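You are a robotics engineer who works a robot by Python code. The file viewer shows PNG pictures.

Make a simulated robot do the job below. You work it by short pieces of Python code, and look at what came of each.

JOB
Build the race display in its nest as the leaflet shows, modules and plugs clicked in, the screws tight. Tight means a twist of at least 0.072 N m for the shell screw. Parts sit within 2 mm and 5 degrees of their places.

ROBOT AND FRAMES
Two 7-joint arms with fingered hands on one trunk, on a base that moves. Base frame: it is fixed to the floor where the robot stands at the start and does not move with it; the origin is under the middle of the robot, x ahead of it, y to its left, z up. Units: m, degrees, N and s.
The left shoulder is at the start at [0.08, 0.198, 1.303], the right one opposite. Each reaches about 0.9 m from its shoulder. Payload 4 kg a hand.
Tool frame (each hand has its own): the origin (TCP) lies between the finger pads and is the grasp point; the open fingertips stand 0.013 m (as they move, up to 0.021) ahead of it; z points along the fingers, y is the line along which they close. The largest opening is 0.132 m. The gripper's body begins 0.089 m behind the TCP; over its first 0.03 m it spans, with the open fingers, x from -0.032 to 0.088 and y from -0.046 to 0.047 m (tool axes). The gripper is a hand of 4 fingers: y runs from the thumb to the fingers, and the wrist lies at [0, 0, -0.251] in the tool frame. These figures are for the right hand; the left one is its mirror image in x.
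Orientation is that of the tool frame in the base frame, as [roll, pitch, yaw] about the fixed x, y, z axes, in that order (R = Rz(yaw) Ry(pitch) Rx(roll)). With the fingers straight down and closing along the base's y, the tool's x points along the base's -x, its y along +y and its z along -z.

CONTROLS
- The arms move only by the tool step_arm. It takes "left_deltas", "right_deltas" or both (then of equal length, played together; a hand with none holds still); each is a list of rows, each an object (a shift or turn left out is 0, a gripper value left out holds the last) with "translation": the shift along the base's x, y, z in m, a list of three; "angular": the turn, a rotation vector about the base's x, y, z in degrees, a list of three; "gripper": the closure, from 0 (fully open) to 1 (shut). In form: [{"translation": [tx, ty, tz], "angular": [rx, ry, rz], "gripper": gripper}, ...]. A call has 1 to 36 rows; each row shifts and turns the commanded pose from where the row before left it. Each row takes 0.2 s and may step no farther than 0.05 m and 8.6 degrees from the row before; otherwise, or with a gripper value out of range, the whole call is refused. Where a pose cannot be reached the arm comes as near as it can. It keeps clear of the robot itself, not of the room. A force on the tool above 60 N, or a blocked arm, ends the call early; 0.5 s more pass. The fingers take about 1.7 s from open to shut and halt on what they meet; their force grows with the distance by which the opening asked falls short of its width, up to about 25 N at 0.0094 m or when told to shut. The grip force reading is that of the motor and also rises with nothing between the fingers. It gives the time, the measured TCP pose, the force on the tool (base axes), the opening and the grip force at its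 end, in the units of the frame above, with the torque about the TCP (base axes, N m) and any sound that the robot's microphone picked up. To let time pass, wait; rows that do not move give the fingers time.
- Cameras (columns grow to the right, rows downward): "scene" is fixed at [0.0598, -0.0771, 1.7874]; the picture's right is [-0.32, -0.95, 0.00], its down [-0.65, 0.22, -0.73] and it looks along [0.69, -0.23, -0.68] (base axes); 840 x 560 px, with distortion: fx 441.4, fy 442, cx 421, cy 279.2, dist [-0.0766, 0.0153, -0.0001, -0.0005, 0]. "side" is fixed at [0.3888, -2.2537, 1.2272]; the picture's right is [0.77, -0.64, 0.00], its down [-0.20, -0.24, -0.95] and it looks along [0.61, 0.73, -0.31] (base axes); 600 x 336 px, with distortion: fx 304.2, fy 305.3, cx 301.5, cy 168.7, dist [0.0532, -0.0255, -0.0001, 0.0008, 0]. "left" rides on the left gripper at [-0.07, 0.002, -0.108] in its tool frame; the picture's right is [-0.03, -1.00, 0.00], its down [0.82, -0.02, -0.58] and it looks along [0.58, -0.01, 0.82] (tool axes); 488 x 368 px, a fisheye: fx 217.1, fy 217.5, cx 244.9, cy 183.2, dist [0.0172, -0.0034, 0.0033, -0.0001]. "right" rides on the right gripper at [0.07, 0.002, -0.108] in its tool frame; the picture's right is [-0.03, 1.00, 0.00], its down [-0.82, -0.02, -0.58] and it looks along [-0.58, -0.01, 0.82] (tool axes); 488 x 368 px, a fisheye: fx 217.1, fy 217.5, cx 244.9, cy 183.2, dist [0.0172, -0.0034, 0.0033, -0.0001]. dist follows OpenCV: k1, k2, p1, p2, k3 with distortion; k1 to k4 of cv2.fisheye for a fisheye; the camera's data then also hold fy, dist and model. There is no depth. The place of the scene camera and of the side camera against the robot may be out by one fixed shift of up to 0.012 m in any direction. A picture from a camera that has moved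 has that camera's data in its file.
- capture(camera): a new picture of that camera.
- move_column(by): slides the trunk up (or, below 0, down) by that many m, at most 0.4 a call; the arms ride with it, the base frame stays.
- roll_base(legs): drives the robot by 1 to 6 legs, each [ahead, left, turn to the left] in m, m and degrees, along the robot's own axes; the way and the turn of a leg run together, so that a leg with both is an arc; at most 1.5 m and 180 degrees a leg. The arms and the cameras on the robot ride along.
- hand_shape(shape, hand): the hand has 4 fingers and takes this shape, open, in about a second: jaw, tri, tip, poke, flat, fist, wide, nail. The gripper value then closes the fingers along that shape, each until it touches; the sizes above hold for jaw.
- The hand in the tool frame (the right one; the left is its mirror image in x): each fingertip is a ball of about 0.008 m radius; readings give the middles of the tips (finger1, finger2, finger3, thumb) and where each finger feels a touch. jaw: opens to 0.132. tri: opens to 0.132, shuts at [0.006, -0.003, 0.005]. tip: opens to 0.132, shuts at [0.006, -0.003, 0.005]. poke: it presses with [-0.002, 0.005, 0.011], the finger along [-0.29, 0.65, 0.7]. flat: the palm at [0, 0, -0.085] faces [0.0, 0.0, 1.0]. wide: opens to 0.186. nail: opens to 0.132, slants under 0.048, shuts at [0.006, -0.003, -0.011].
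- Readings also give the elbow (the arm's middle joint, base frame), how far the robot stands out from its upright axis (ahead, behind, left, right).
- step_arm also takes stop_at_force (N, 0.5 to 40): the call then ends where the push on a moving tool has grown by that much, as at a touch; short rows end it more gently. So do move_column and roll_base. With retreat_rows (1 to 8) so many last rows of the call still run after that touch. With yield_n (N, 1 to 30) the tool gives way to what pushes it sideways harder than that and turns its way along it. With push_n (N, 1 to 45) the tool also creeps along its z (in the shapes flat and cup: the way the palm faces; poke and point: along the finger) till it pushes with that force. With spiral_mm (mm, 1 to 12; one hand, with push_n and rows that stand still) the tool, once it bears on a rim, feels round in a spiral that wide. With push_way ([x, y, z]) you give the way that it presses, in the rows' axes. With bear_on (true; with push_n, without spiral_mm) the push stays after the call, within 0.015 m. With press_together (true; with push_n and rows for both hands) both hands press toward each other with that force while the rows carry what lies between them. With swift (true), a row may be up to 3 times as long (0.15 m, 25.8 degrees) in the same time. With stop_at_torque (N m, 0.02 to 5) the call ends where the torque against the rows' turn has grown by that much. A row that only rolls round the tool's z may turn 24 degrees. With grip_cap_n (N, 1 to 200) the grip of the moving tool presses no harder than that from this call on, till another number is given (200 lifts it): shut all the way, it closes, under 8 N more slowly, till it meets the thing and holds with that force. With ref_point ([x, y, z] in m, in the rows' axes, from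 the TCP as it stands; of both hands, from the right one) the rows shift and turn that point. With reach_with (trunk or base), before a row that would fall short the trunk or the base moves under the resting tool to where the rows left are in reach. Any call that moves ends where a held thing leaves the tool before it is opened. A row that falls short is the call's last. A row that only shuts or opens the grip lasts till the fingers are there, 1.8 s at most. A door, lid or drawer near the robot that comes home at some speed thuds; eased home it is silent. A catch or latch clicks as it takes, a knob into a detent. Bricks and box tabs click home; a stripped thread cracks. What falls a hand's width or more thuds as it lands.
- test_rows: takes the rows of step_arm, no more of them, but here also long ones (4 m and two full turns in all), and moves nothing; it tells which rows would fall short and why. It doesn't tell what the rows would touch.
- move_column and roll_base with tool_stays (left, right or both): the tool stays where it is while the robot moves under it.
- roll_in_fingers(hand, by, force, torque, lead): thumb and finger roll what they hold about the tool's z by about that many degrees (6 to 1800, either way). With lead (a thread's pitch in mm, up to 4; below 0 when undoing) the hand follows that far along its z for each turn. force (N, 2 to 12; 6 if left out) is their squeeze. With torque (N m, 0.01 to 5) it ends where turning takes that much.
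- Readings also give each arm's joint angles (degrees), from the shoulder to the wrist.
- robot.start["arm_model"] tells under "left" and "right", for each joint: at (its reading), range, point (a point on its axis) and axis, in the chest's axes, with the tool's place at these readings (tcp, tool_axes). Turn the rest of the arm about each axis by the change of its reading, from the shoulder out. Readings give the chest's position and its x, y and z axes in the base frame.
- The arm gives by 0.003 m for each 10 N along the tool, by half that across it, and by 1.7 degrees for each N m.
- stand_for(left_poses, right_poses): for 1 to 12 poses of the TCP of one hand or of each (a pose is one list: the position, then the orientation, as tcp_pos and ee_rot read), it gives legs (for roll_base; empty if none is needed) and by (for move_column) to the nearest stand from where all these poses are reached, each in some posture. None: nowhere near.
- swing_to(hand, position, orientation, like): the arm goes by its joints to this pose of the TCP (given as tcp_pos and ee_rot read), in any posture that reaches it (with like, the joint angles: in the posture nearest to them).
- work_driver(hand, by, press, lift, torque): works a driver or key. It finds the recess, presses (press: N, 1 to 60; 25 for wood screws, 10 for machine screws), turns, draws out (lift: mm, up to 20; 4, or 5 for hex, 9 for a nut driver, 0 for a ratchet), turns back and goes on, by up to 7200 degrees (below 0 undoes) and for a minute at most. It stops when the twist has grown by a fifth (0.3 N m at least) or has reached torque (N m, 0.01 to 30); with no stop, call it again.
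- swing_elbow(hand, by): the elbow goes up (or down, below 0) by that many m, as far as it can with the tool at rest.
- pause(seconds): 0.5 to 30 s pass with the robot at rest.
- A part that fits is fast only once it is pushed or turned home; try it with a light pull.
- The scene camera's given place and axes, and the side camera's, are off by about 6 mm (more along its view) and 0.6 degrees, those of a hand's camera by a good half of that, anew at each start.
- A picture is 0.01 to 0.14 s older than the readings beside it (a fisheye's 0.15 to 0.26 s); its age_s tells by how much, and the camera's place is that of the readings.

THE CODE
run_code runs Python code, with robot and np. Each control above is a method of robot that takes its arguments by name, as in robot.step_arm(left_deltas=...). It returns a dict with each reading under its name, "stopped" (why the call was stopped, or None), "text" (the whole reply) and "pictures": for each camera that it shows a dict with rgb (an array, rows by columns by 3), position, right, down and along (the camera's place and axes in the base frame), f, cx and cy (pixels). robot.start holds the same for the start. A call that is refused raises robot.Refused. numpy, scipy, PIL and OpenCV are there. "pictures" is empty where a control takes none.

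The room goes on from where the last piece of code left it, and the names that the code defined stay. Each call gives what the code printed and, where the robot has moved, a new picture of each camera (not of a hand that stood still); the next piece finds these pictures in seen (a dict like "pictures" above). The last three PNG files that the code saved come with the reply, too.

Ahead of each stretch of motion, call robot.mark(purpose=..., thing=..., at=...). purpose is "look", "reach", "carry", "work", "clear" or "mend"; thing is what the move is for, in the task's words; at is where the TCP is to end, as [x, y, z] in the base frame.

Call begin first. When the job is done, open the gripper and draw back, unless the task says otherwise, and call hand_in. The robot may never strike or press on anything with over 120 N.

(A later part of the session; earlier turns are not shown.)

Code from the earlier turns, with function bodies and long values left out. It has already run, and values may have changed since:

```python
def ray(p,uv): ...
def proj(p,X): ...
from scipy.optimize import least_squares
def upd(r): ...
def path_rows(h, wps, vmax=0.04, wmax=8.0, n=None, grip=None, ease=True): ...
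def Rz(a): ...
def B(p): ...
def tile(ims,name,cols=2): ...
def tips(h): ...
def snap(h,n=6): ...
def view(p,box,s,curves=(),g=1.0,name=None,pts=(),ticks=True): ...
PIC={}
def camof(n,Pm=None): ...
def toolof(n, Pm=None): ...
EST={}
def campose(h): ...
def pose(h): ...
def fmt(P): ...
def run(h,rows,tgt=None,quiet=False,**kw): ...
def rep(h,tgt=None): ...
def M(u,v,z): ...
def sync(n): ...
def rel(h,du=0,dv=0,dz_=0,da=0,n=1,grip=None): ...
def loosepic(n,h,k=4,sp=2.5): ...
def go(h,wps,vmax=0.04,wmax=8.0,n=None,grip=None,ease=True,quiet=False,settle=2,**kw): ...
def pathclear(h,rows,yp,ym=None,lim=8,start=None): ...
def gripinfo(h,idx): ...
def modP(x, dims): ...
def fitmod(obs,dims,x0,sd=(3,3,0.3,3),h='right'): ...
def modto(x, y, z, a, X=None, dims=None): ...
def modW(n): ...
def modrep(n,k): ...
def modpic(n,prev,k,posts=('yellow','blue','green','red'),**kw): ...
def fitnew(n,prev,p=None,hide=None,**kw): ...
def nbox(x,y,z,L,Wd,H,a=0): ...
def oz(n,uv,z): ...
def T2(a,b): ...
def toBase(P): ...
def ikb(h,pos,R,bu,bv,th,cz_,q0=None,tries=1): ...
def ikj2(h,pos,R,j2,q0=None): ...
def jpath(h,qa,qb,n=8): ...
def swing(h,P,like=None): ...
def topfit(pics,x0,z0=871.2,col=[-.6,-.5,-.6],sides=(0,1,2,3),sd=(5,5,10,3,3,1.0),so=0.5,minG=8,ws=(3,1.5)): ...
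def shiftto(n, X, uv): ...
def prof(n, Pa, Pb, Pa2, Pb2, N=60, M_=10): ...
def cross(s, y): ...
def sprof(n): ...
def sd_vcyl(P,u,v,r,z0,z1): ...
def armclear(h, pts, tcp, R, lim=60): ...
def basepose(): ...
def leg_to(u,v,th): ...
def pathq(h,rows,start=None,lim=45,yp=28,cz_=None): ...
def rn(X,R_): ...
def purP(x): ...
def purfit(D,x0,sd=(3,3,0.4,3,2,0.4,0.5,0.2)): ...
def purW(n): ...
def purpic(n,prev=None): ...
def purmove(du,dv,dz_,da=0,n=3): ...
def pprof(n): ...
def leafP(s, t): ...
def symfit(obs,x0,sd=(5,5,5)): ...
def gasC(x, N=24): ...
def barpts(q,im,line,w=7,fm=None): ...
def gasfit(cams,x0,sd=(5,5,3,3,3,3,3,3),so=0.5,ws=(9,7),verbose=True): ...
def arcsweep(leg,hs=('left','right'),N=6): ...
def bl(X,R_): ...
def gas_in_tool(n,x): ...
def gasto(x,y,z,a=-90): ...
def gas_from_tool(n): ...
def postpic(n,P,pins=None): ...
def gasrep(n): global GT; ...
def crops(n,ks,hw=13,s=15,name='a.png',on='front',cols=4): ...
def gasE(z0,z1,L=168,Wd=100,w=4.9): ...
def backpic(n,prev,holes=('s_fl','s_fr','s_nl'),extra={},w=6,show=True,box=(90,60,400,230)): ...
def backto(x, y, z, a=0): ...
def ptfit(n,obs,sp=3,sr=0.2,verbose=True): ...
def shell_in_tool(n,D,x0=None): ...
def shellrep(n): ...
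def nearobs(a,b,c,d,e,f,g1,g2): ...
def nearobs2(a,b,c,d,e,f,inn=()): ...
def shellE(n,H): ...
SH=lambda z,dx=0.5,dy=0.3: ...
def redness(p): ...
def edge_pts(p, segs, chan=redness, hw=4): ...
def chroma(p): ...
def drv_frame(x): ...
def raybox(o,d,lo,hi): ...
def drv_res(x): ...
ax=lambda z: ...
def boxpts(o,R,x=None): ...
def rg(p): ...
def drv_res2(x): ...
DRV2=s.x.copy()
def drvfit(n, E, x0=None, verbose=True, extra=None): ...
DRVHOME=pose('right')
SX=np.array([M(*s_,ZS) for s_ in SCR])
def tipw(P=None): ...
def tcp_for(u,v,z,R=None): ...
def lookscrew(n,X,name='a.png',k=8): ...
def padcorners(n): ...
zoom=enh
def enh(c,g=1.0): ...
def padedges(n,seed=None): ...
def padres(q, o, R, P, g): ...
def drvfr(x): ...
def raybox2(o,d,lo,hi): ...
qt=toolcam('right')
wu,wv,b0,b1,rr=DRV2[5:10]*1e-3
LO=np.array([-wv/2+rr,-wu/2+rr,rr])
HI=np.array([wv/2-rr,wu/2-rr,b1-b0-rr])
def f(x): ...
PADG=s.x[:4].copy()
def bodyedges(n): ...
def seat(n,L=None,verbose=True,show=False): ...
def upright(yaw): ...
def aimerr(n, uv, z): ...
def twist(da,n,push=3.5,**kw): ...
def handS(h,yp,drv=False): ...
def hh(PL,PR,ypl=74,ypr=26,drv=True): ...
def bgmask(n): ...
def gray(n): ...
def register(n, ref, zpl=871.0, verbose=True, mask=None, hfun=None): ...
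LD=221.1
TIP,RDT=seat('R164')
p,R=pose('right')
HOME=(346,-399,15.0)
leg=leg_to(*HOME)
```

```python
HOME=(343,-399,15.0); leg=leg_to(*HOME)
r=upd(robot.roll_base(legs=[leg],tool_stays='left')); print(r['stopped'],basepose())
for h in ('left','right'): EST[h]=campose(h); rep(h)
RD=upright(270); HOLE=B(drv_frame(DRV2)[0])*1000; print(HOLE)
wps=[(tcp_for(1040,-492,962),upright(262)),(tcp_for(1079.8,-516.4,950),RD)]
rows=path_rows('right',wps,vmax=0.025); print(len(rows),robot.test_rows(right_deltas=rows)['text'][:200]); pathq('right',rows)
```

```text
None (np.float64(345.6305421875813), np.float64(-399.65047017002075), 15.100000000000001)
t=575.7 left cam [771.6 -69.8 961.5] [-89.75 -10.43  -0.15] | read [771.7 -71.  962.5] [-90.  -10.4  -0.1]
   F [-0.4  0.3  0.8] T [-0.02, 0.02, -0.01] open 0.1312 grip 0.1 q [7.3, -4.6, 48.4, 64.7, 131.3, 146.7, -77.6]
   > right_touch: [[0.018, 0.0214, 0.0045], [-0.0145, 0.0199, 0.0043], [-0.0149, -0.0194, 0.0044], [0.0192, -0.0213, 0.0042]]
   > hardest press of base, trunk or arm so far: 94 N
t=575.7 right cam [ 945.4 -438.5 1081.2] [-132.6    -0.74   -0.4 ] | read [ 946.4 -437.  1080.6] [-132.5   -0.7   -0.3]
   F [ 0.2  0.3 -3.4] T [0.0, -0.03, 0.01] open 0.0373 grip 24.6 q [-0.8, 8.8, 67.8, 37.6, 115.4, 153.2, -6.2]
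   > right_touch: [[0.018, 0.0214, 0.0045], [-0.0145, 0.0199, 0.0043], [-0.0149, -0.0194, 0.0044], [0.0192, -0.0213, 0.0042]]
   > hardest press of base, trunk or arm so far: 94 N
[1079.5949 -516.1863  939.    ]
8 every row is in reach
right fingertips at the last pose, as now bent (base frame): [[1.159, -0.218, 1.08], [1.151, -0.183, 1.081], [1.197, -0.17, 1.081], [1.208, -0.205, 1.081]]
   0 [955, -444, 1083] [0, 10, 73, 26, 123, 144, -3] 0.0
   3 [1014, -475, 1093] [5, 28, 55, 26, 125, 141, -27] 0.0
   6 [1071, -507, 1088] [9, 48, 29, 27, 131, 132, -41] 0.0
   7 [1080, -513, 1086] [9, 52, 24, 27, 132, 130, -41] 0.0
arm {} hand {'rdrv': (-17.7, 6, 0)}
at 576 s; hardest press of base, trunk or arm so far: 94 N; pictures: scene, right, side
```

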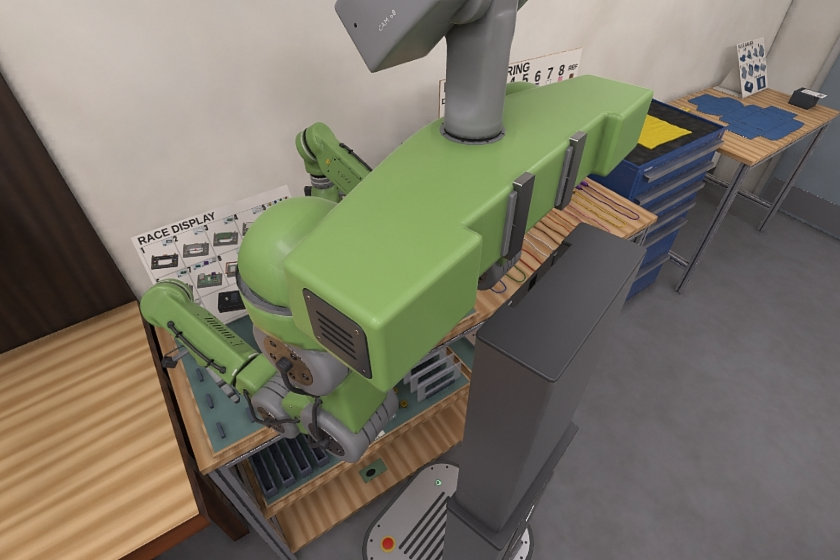

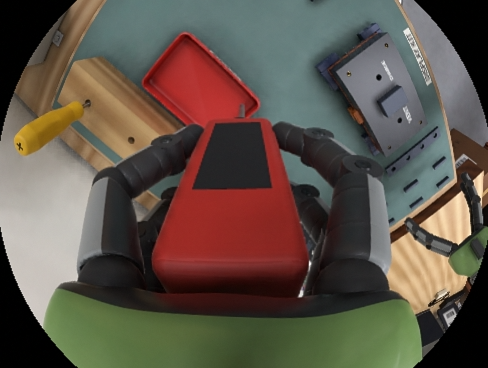

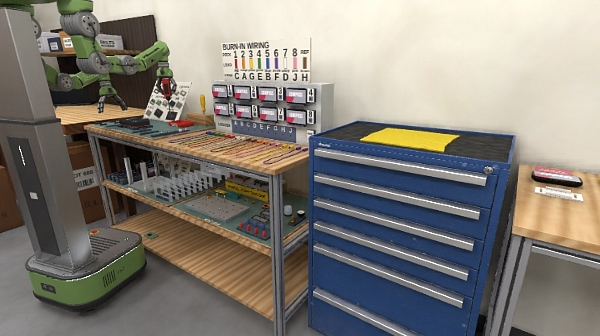

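```python
loosepic('R166','right',12); seat('R166')
r=go('right',wps,vmax=0.025); print('tip',np.round(tipw(),1))
HX=M(1079.6,-516.2,939)
lookscrew('R167',HX); seat('R167')
tile([zoom(PIC['R166'],(228,90,256,122),18,20,200),zoom(PIC['R167'],(228,90,256,122),18,20,220)],'b.png',3)
```

```text
R166 [  3.74   0.07 -85.44  -0.51   0.26   0.  ] med res 0.65 tip [  2.5  -0.5 135.6] px [241.2 104.1]
t=578.9 right cam [1080.9 -510.6 1083.8] [-90.12  -1.04  -0.09] | read [1080.6 -509.6 1081.1] [-90.   -0.9  -0.1] | aim [1079.9 -512.9 1085.5] [-90.    -0.88  -0.22]
   F [-0.6 -0.6 -2.4] T [-0.01, -0.02, -0.01] open 0.0373 grip 25.0 q [9.0, 49.7, 31.9, 19.3, 134.7, 125.9, -38.5]
   > left_mean force: [0.04, -0.1, -0.03]
   > right_mean force: [0.24, 0.07, -3.36]
   > right_touch: [[0.019, 0.0206, 0.0055], [-0.0142, 0.0197, 0.0038], [-0.0158, -0.0203, 0.0045], [0.0174, -0.0207, 0.0043]]
   > hardest press of base, trunk or arm so far: 94 N
tip [1081.  -514.4  948.3]
R167 target px [[242.7, 101.7]] tip px [[241.4 105. ]]
R167 [  3.8    0.17 -85.13  -0.62   0.38  -0.57] med res 0.57 tip [  2.3  -0.7 136. ] px [241.  104.2]
at 579 s; hardest press of base, trunk or arm so far: 94 N; pictures: scene, right, side, a.png, b.png
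```

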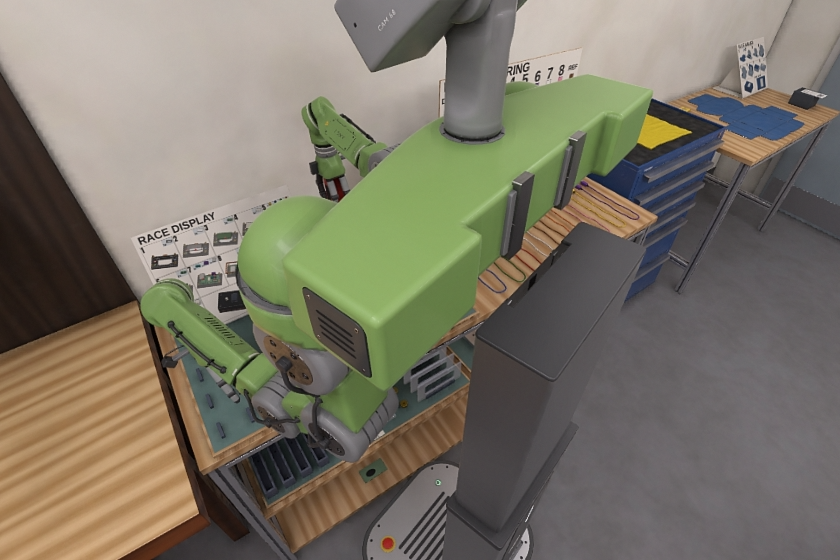

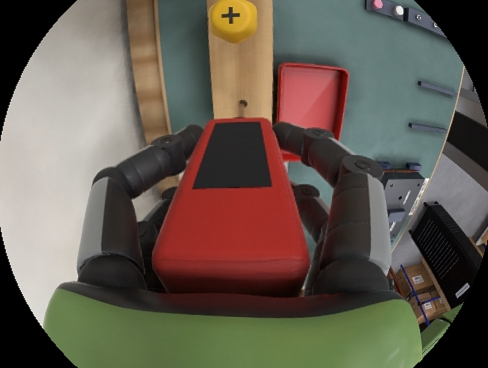

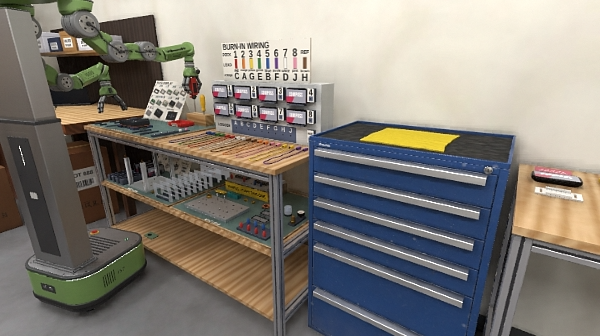

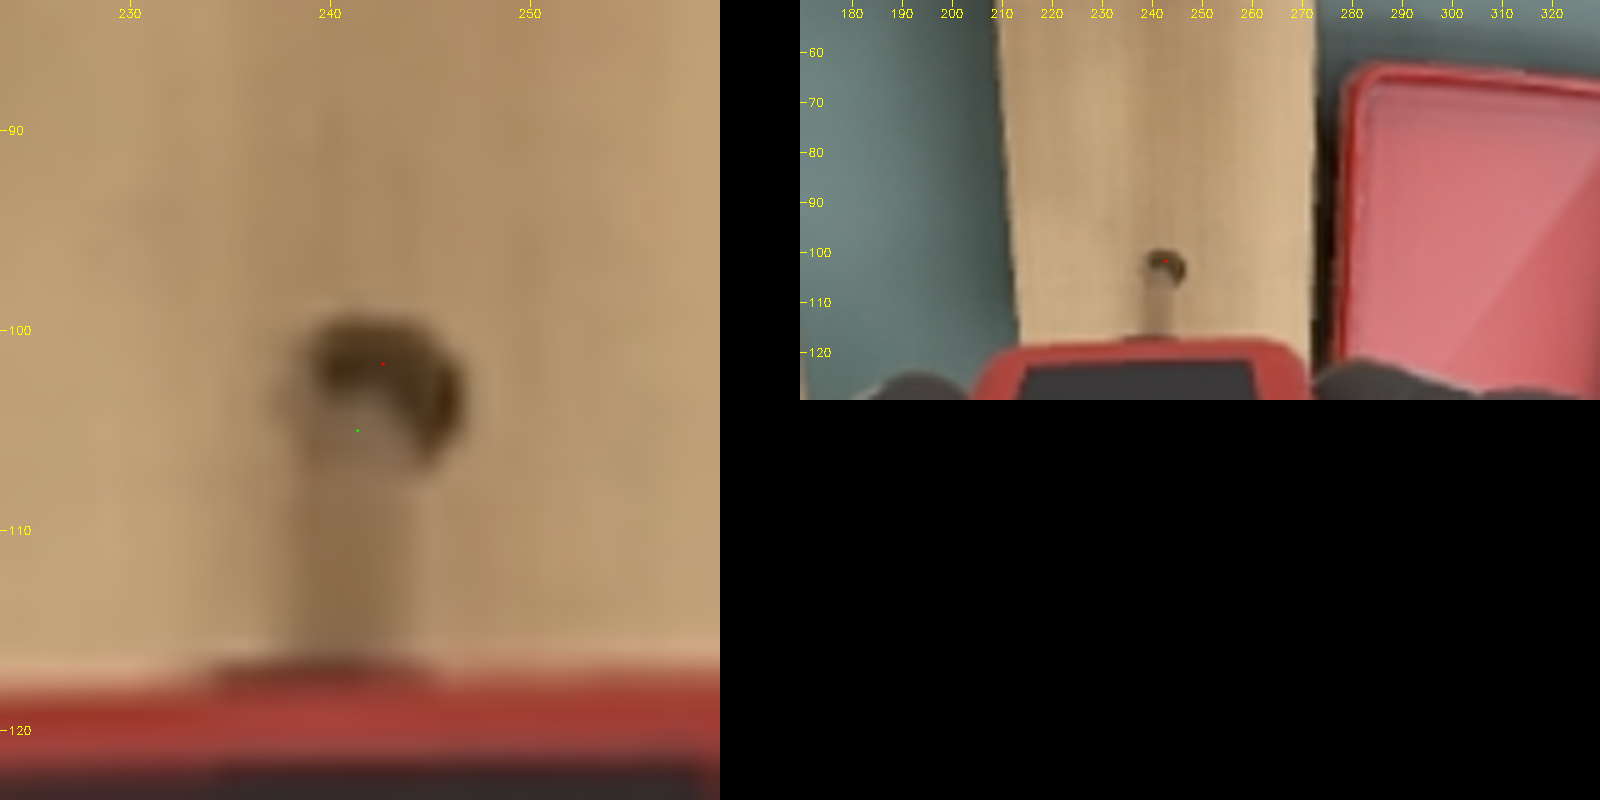

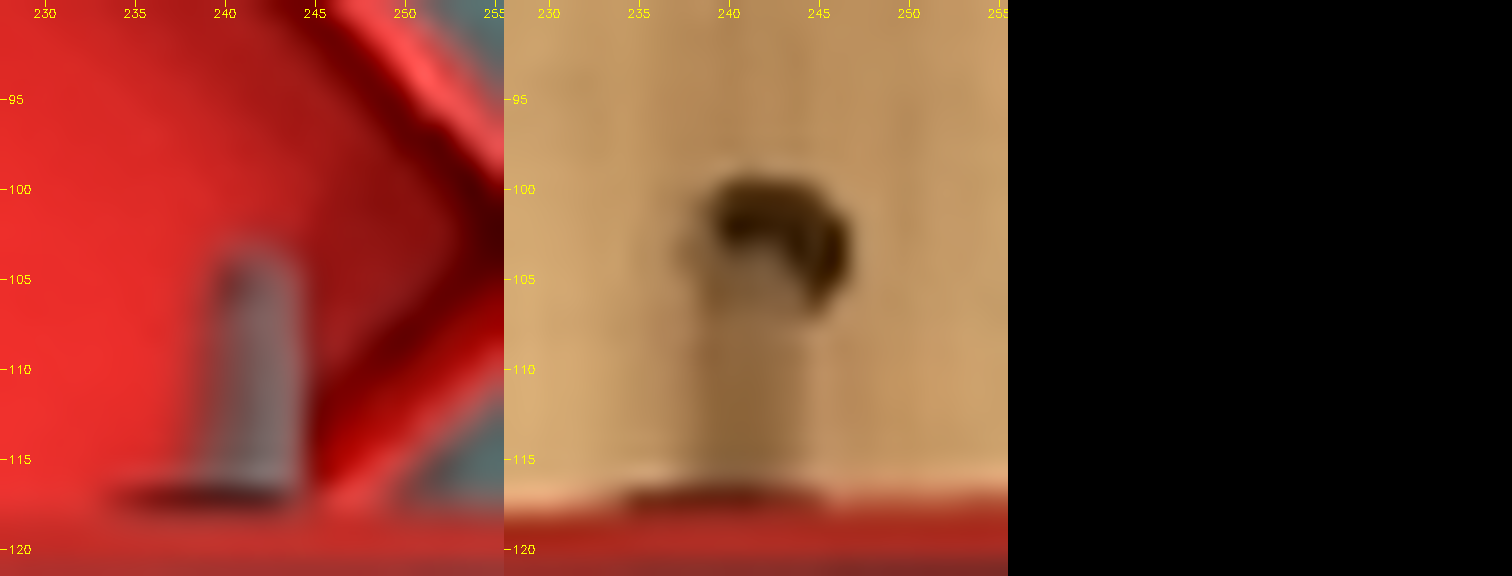

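```python
TIP=np.array([2.3,-0.5,136.0])*1e-3
d=aimerr('R167',(242.4,103.3),939); print(d)
r=run('right',rel('right',d[0],d[1],-5,n=2)+rel('right',0,0,-62,n=13)+rel('right',0,0,-12,n=5),stop_at_force=3.5)
print('tip',np.round(tipw(),1))
loosepic('R168','right'); seat('R168')
```

```text
[-1.1418  1.1358 -8.9104]
t=580.9 right cam [1077.6 -511.1 1065.2] [-90.02  -0.89  -0.17] | read [1079.2 -510.2 1064.5] [-90.1  -1.   -0.1]
   F [-0.4  0.4 -1.6] T [-0.01, 0.01, 0.03] open 0.0373 grip 25.4 q [8.9, 48.8, 30.0, 20.7, 136.0, 123.7, -37.1]
   > right_touch: [[0.0185, 0.021, 0.0036], [-0.0148, 0.0197, 0.0042], [-0.0156, -0.0193, 0.004], [0.0184, -0.0209, 0.0037]]
   > hardest press of base, trunk or arm so far: 94 N
   > stopped in row 7 (right hand): the force on the tool changed by as much as was asked; the commanded pose now lies on the row's line, as far along as the tool got
tip [1077.7 -515.5  929.3]
R168 [  3.88   0.17 -85.35  -0.64   0.24  -0.73] med res 0.37 tip [  2.4  -0.4 135.7] px [241.3 104.2]
at 581 s; hardest press of base, trunk or arm so far: 94 N; pictures: scene, right, side
```

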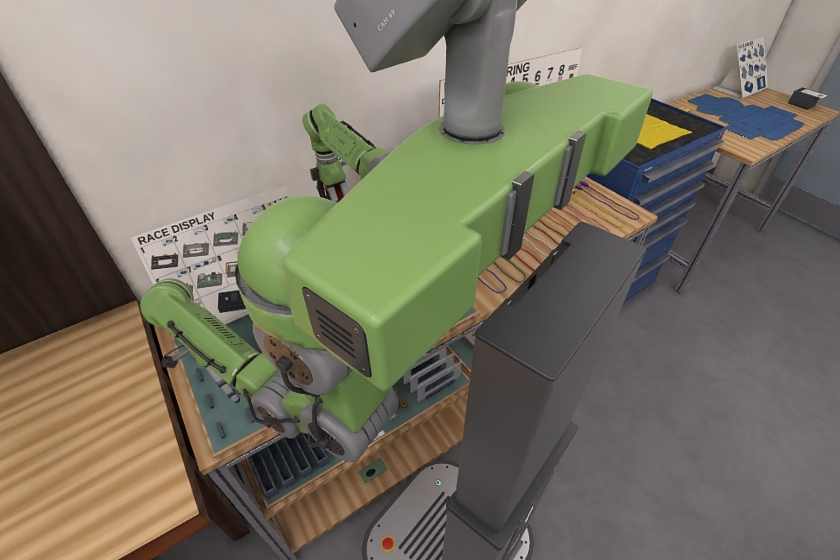

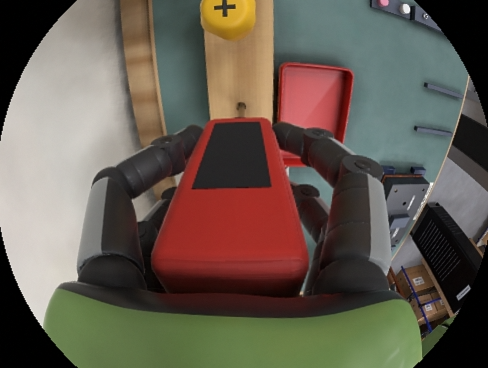

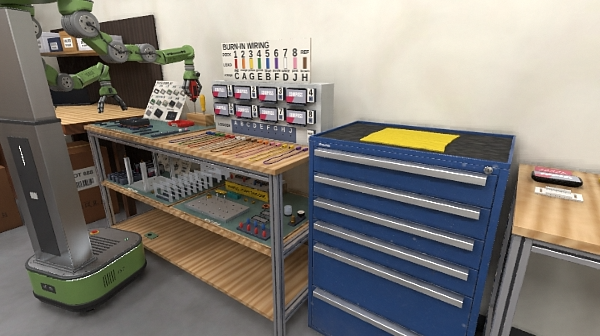

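```python
q=camof('R168'); p,R=toolof('R168'); o_,R_=drvfr([3.88,0.17,-85.35,-0.64,0.24,-0.73])
zt=(B(p)[2]*1000-939)*1e-3; ax_=o_+R_[:,2]*(zt+0.08535); print('shaft px at block top',proj(qt,ax_),'hole nominal',proj(q,HX))
tile([zoom(PIC['R168'],(228,92,256,122),18,20,220),zoom(PIC['R149'],(228,92,256,122),18,20,220),zoom(PIC['R150'],(115,32,143,62),18,20,220)],'a.png',3)
```

```text
shaft px at block top [[241.2209 106.2486]] hole nominal [[239.3498 105.6993]]
at 581 s; hardest press of base, trunk or arm so far: 94 N; pictures: a.png
```

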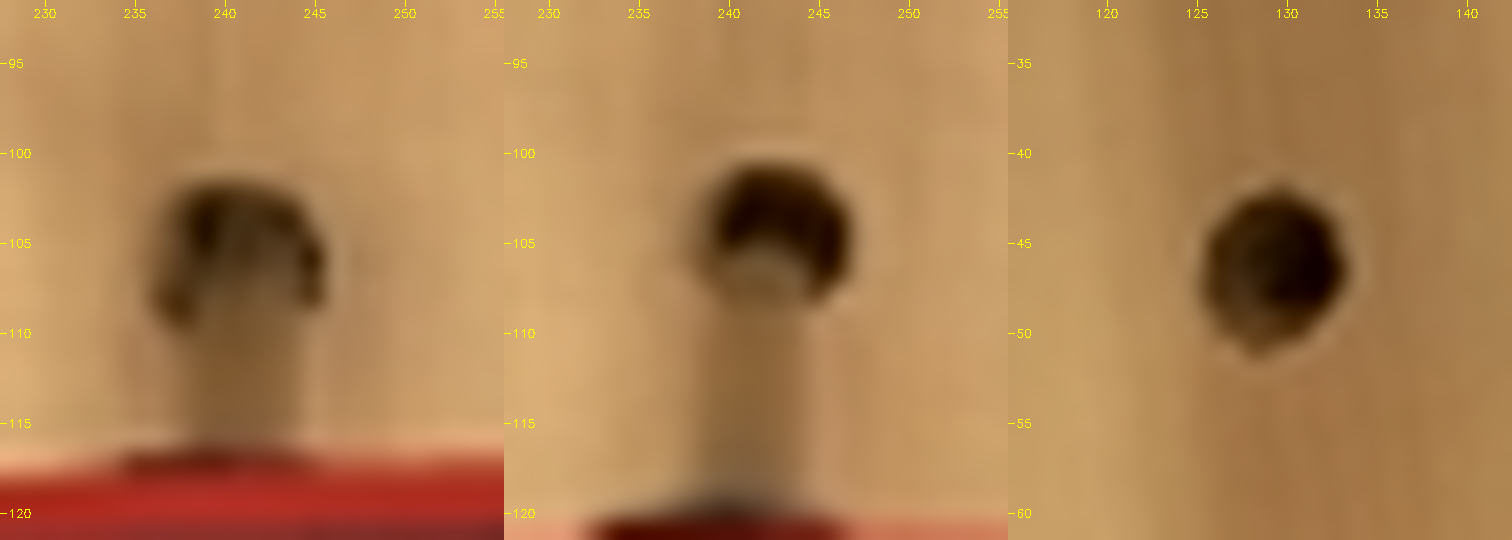

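```python
r=run('right',rel('right',1.2,0,0,n=1)+rel('right',0,0,-4,n=2)+rel('right',0,0,-44,n=9)+rel('right',0,0,-12,n=5),stop_at_force=4.5)
print('tip',np.round(tipw(),1))
loosepic('R169','right'); seat('R169'); tile([zoom(PIC['R169'],(228,92,256,122),18,20,220)],'a.png',1)
```

```text
t=582.2 right cam [1079.3 -510.8 1063.5] [-90.05  -1.05  -0.2 ] | read [1079.7 -510.1 1063.8] [-90.1  -1.   -0.2]
   F [-0.4  0.  -3.3] T [0.01, -0.03, 0.02] open 0.0372 grip 24.9 q [9.0, 48.9, 29.7, 20.8, 136.1, 123.5, -37.0]
   > right_touch: [[0.0188, 0.0208, 0.0042], [-0.0155, 0.0197, 0.0046], [-0.0149, -0.0206, 0.0041], [0.0181, -0.0209, 0.0037]]
   > hardest press of base, trunk or arm so far: 94 N
   > stopped in row 4 (right hand): the force on the tool changed by as much as was asked; the commanded pose now lies on the row's line, as far along as the tool got
tip [1079.3 -515.6  927.6]
R169 [  3.83   0.14 -85.17  -0.61   0.45  -0.71] med res 0.54 tip [  2.4  -0.9 135.9] px [240.9 104.1]
at 582 s; hardest press of base, trunk or arm so far: 94 N; pictures: scene, side, a.png
```

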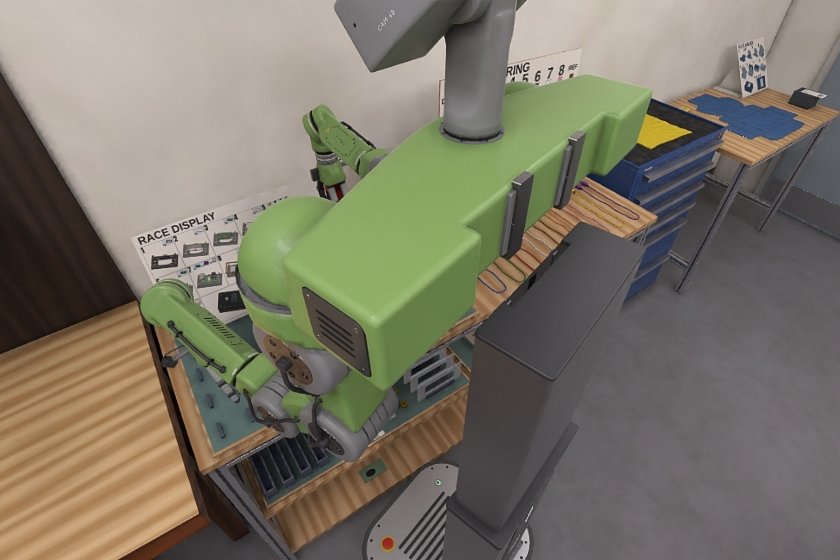

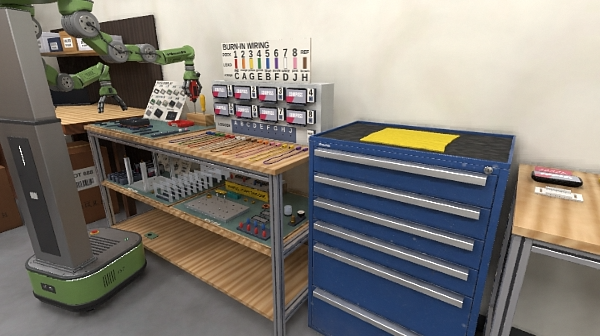

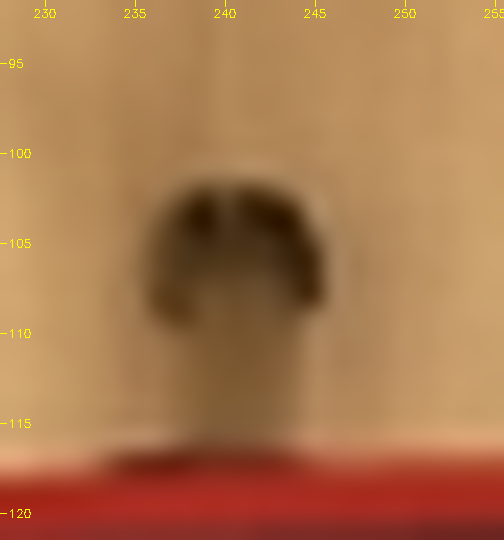

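```python
r=run('right',rel('right',n=3),push_n=4,spiral_mm=2)
print('tip',np.round(tipw(),1))
loosepic('R170','right'); seat('R170'); tile([zoom(PIC['R170'],(228,92,256,122),18,20,220)],'a.png',1)
```

```text
t=605.7 right cam [1078.6 -512.3 1011.6] [-90.05  -0.73  -0.18] | read [1078.  -511.9 1010. ] [-90.   -0.7  -0.2]
   F [-0.1  1.9 -2.7] T [0.15, 0.04, -0.03] open 0.0369 grip 25.0 q [9.2, 49.3, 21.0, 23.7, 141.0, 115.3, -32.5]
   > left_mean force: [0.03, -0.06, -0.03]
   > right_mean force: [0.11, 0.44, -1.74]
   > right_touch: [[0.0179, 0.021, 0.0029], [-0.0152, 0.0179, 0.0041], [-0.0154, -0.0181, 0.0034], [0.018, -0.0205, 0.0045]]
   > the right tool went since the first touch: [-0.0004, -0.001, 0.0004]
   > hardest press of base, trunk or arm so far: 94 N
tip [1078.7 -516.4  875.6]
R170 [  5.64  -0.08 -85.04  -1.76   0.33  -0.14] med res 0.37 tip [  1.5  -0.9 136. ] px [241.  104.9]
at 606 s; hardest press of base, trunk or arm so far: 94 N; pictures: scene, right, side, a.png
```

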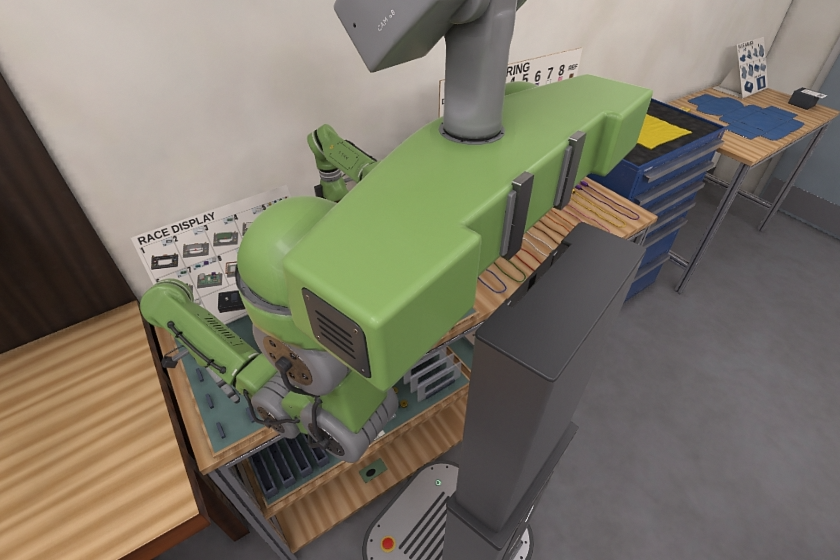

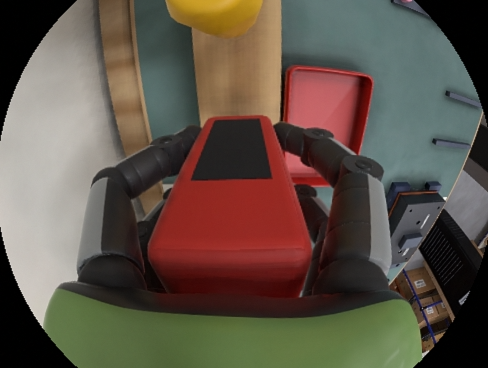

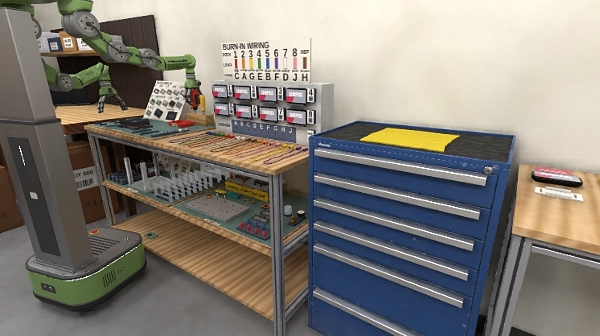

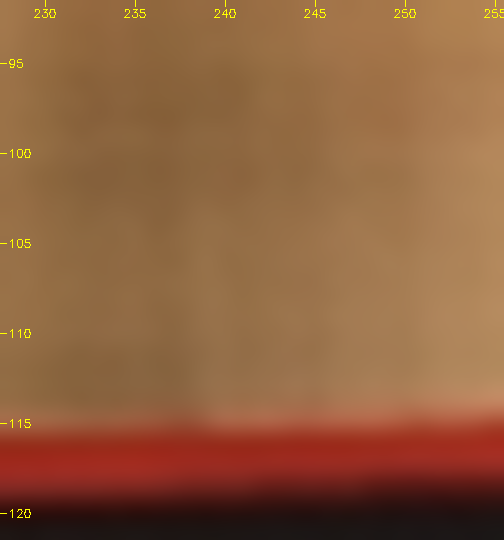

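```python
r=run('right',[dict(translation=[0,0,0],angular=[0,0,0],gripper=0.45)]+rel('right',0,-3,2.5,n=2,grip=0.45)+rel('right',n=2,grip=0.45))
loosepic('R171','right',8); t_,R_=seat('R171'); view(camof('R171'),(140,100,330,300),4,g=0.8,name='a.png')
```

```text
t=607.9 right cam [1077.  -515.  1013.4] [-90.14  -1.09  -0.21] | read [1078.6 -515.3 1012. ] [-90.1  -1.   -0.1]
   F [-0.3  0.1 -0.6] T [-0.02, 0.0, 0.04] open 0.0728 grip 0.1 q [9.4, 48.9, 21.6, 23.7, 140.5, 115.7, -32.9]
   > left_mean force: [0.27, -0.17, -0.11]
   > right_mean force: [-0.27, -0.33, -0.05]
   > hardest press of base, trunk or arm so far: 94 N
R171 [  2.48  -1.07 -83.12  -2.45   0.41  -0.32] med res 0.41 tip [ -3.4  -2.1 137.8] px [240.1 108.5]
at 608 s; hardest press of base, trunk or arm so far: 94 N; pictures: scene, right, side, a.png
```

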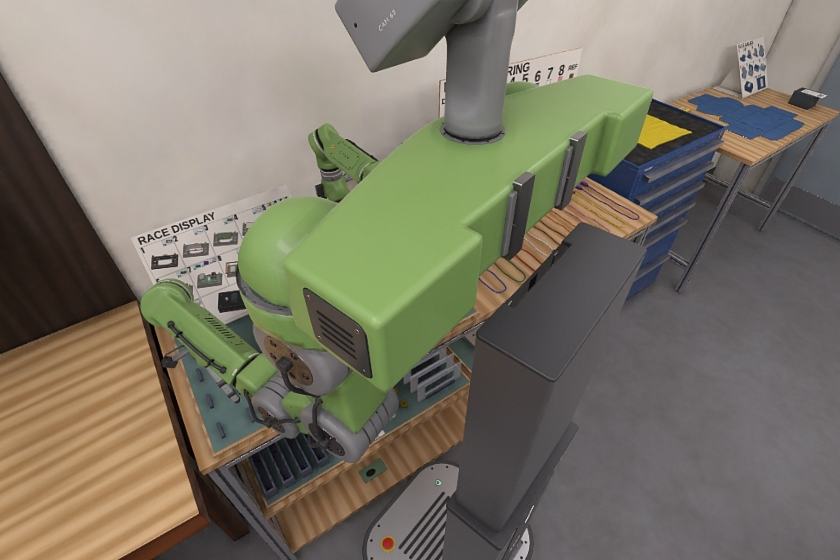

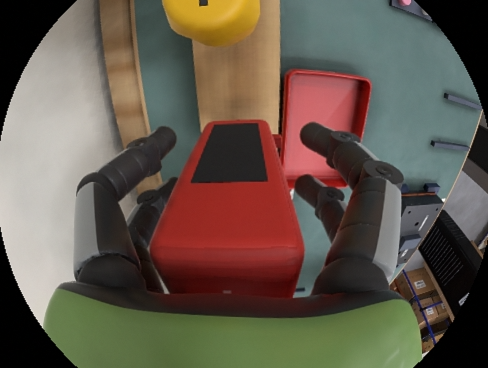

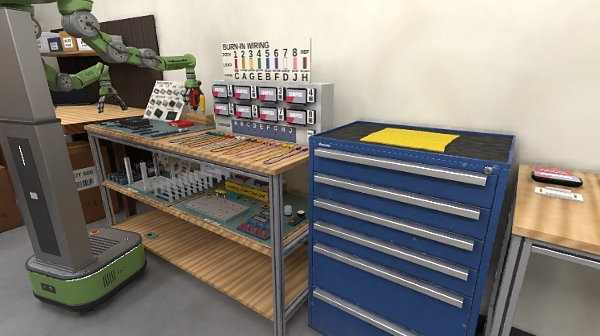

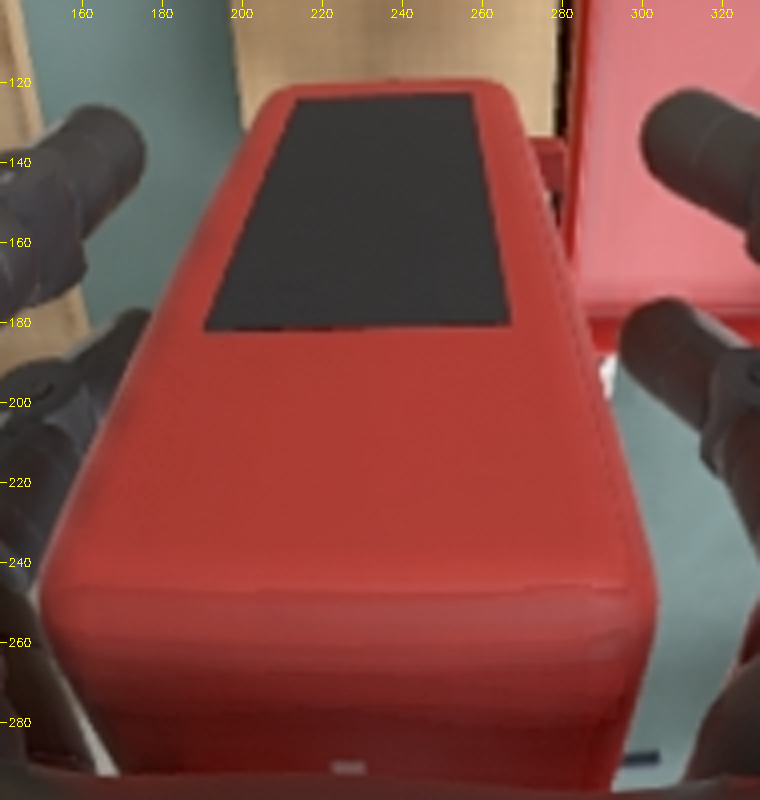

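```python
p,R=toolof('R171'); o_,R_=drvfr([2.48,-1.07,-83.12,-2.45,0.41,-0.32])
Rg=R@R_@Rz(45); pg=p+R@(o_+R_[:,2]*0.0840); print(fmt((pg,Rg)))
rows=path_rows('right',[(pg,Rg)],wmax=8); print(pathclear('right',rows,44,lim=30))
robot.mark(purpose='reach',thing='electric screwdriver, across its corners',at=pg.tolist())
r=go('right',[(pg,Rg)],wmax=8,grip=0.5)
loosepic('R172','right',8); view(camof('R172'),(130,90,350,300),4,g=0.8,name='a.png')
```

```text
[1078.1 -517.5 1012.6] [-134.84    1.11   -0.81]
{'rdrv': (-9.2, 6, 1), 'ydrv': (10.3, 6, 0)}
t=609.8 right cam [1079.  -518.2 1012.5] [-134.72    1.52   -0.68] | read [1079.6 -517.  1011.9] [-134.7    1.6   -0.6] | aim [1078.1 -517.5 1012.6] [-134.84    1.11   -0.81]
   F [-0.5  0.  -0.8] T [0.01, 0.03, -0.02] open 0.0661 grip 0.0 q [10.6, 48.7, 17.0, 31.1, 141.8, 118.1, 9.4]
   > left_mean force: [0.1, -0.27, -0.1]
   > right_mean force: [0.48, 0.22, 0.05]
   > hardest press of base, trunk or arm so far: 94 N
at 610 s; hardest press of base, trunk or arm so far: 94 N; pictures: scene, right, side, a.png
```

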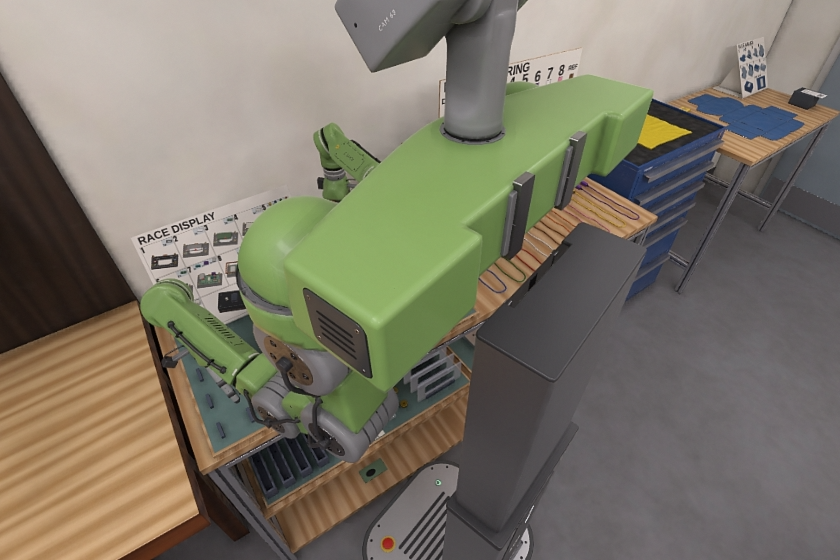

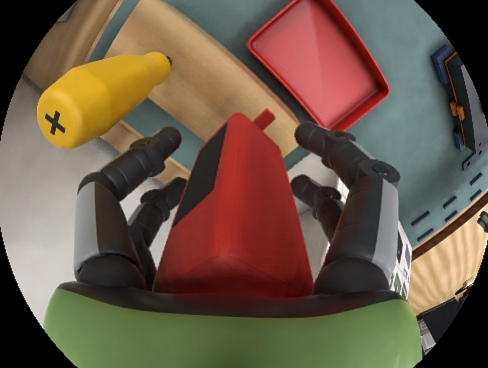

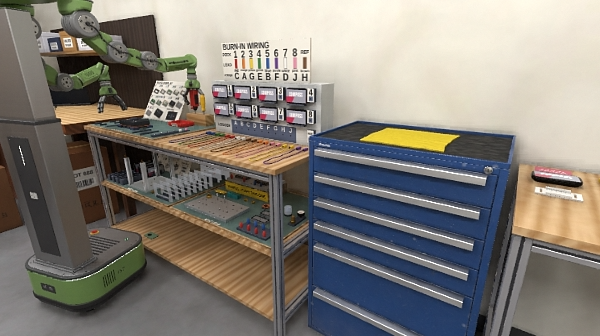

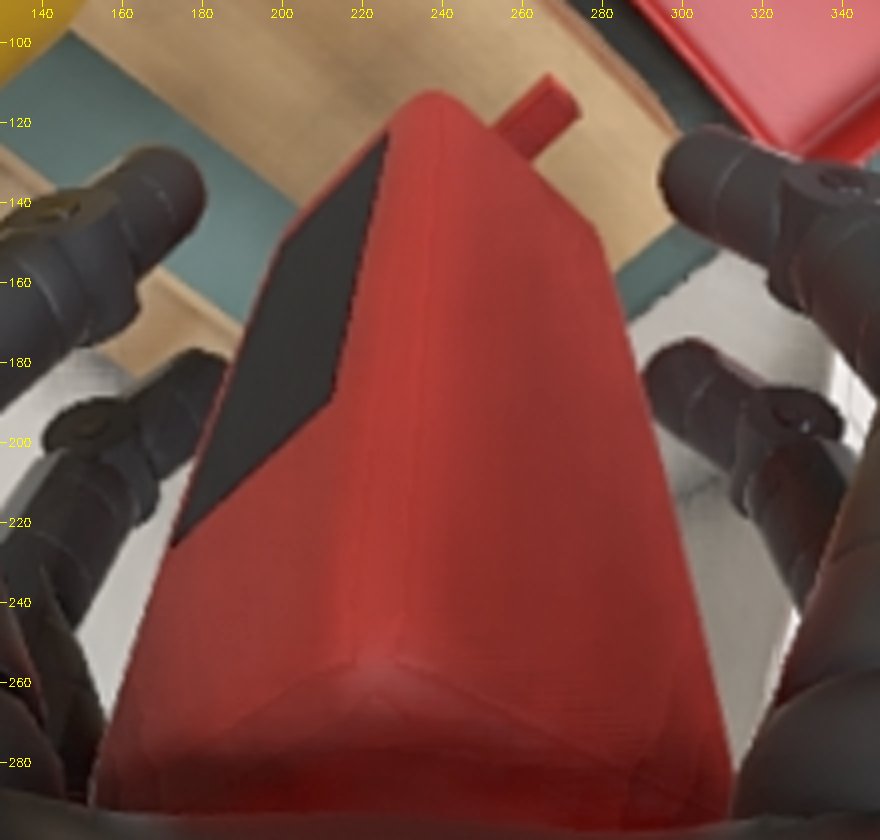

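```python
SEAT0=np.array([0,0,-84.0,0,0,-45.0])
def seat2(n,x0=None,verbose=True,show=False):
    p=PIC[n]; x=np.array(SEAT0 if x0 is None else x0,float); red=lambda p:p['f32'][...,0]
    def sat(p): f=p['f32']; return (f[...,0]-f[...,1])/(f[...,0]+f[...,1]+20)
    for it,hw in enumerate((5,2.5,2.0)):
        o_,R_=drvfr(x); P3=lambda a,b,c:proj(qt,o_+R_@np.array([a,b,c])*1e-3)[0]
        g=PADG; Ps=[]
        # pad: lower end, edge next to the near corner, upper end
        for k,pts in ((0,[(g[0],y,g[3]) for y in np.linspace(2,10,4)]),(1,[(g[0],g[1],z) for z in np.linspace(35,88,10)]),(2,[(g[0],y,g[2]) for y in np.linspace(-8,10,8)])):
            E=[]
            for a in pts:
                b=np.array(a)+([0,0,.3] if k==1 else [0,.3,0]); A,Bq=P3(*a),P3(*b); E.append(edge_pts(p,[(A,Bq,1)],red,min(hw,2.0) if k==0 else hw)[0])
            Ps.append(np.array(E))
        # outline: right corner edge, left corner edge near the top, lower end
        c=R_.T@(qt['position']-o_); S=[]
        def sil(A,Bq,sgn):
            A=np.array(A);Bq=np.array(Bq); nrm=np.cross(Bq-A,A-c); nrm/=np.linalg.norm(nrm); nrm*=np.sign(nrm@sgn); return A+nrm*rr,Bq+nrm*rr
        for (A,Bq,sg,fs) in (((LO[0],HI[1],LO[2]),(LO[0],HI[1],HI[2]),(-1,1,0),np.linspace(0.08,0.62,9)),((HI[0],LO[1],LO[2]),(HI[0],LO[1],HI[2]),(1,-1,0),np.linspace(0.05,0.22,5)),((HI[0],HI[1],HI[2]),(LO[0],HI[1],HI[2]),(0,1,1),(0.05,0.15,0.25)),((HI[0],HI[1],HI[2]),(HI[0],LO[1],HI[2]),(1,0,1),(0.03,0.1))):
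            A,Bq=sil(A,Bq,np.array(sg))
            for f_ in fs: S.append(edge_pts(p,[(P3(*((A+(Bq-A)*f_)*1000)),P3(*((A+(Bq-A)*(f_+.005))*1000)),1)],rg,hw)[0])
        S=np.array(S)
        def f(x):
            o_,R_=drvfr(x); return np.r_[padres(qt,o_,R_,Ps,PADG)/0.3,(raybox2(R_.T@(qt['position']-o_),ray(qt,S)@R_,LO,HI)-rr)*1000/0.2]
        s=least_squares(f,x,loss='cauchy' if it else 'soft_l1',jac='3-point',x_scale=1.0); x=s.x
    o_,R_=drvfr(x); t=o_+R_[:,2]*LD*1e-3
    if verbose: print(n,np.round(x,2),'med res',np.round(np.median(np.abs(s.fun)),2),'tip',np.round(t*1000,1),'px',np.round(proj(qt,t)[0],1))
    if show: print(np.round(s.fun,1)); view(camof(n),(130,90,350,300),4,g=0.8,pts=np.vstack(Ps+[S]),name='a.png')
    return t,R_,x
seat2('R172',show=True);
```

```text
R172 [  0.99   0.11 -84.75   0.26  -0.16 -45.04] med res 0.24 tip [  1.6   0.5 136.3] px [242.1 104.7]
[ 0.6  0.6  0.8  1.5 -0.3 -0.4 -0.1  0.3  0.1  0.8  1.1 -0.7 -0.5  1.1  0.4  0.3 -0.1  0.1 -0.  -0.4 -0.1 -0.2  0.1 -0.1 -0.   0.1  0.1  0.   0.1  0.2 -0.2  0.1 -0.2 -0.1 -0.1 -0.3 -0.2 -0.3 -0.
 -1.  -0.6]
at 610 s; hardest press of base, trunk or arm so far: 94 N; pictures: a.png
```

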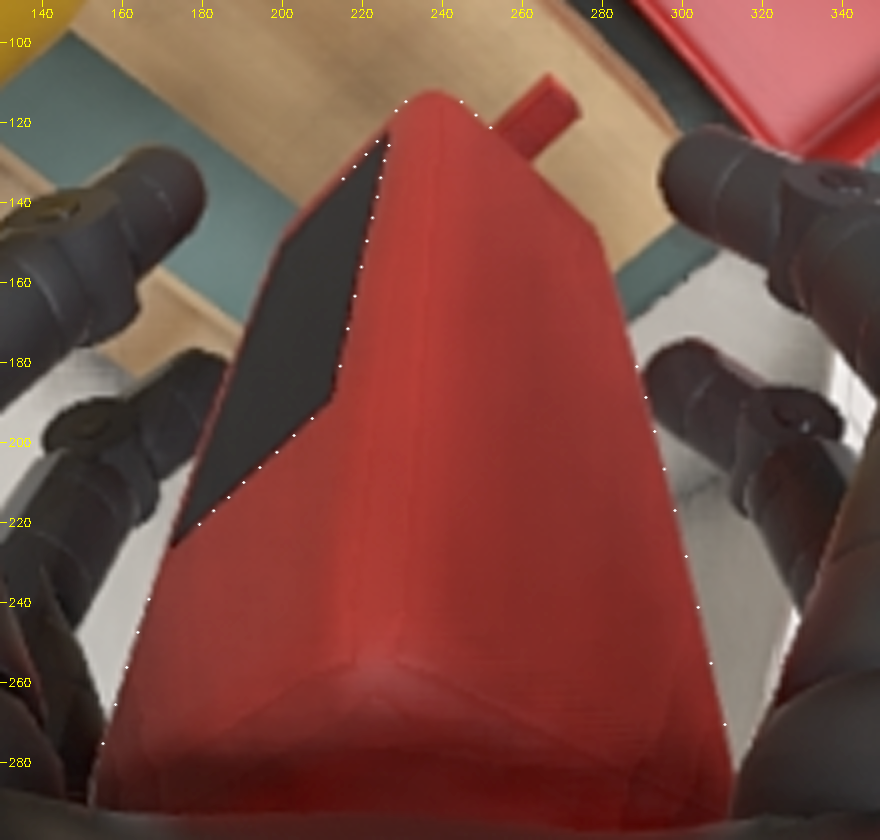

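```python
r=run('right',[dict(translation=[0,0,0],angular=[0,0,0],gripper=1.0)]+rel('right',n=3,grip=1.0),grip_cap_n=200)
print(np.round(tips('right')*1000,1)); gripinfo('right',range(4))
loosepic('R173','right',8); seat2('R173',show=True);
```

```text
t=612.2 right cam [1078.3 -518.2 1011.3] [-134.43    1.46   -0.66] | read [1079.3 -517.2 1009.9] [-134.5    1.4   -0.9]
   F [ 0.   0.1 -0.2] T [-0.03, -0.03, 0.01] open 0.0232 grip 17.6 q [10.6, 48.7, 16.9, 31.1, 141.8, 118.1, 9.3]
   > left_mean force: [-0.07, -0.17, 0.11]
   > right_mean force: [-0.08, -0.09, 0.08]
   > right_touch: [[0.0147, 0.015, 0.004], [-0.015, 0.0153, 0.0041], [-0.0145, -0.0136, 0.0042], [0.015, -0.0141, 0.0047]]
   > hardest press of base, trunk or arm so far: 94 N
[[ 17.7  18.8   4.3]
 [-18.8  18.1   4. ]
 [-17.9 -18.    4.9]
 [ 18.5 -18.    4.9]]
  tip [17.7 18.8  4.3] touch [14.7 15.   4. ] vec in bench [ 4.8 -0.5  0.3]
  tip [-18.8  18.1   4. ] touch [-15.   15.3   4.1] vec in bench [-0.7 -4.7 -0.2]
  tip [-17.9 -18.    4.9] touch [-14.5 -13.6   4.2] vec in bench [-5.5  0.6  0.7]
  tip [ 18.5 -18.    4.9] touch [ 15.  -14.1   4.7] vec in bench [-0.3  5.2  0.3]
R173 [  0.58   0.37 -86.16   0.22   0.15 -44.62] med res 0.14 tip [  1.1   0.  134.9] px [241.7 105.4]
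[ 0.1  1.   0.8  1.5 -0.2 -0.7  0.1  0.3  0.8  0.2 -0.6 -0.2  0.6 -0.   0.3  0.1  0.3 -0.2 -0.   0.1 -0.2 -0.2 -0.   0.1  0.   0.   0.1  0.1  0.1  0.1 -0.1  0.  -0.1 -0.1 -0.1 -0.1 -0.2 -0.3  0.1
 -0.8 -0.6]
at 612 s; hardest press of base, trunk or arm so far: 94 N; pictures: scene, right, side, a.png
```

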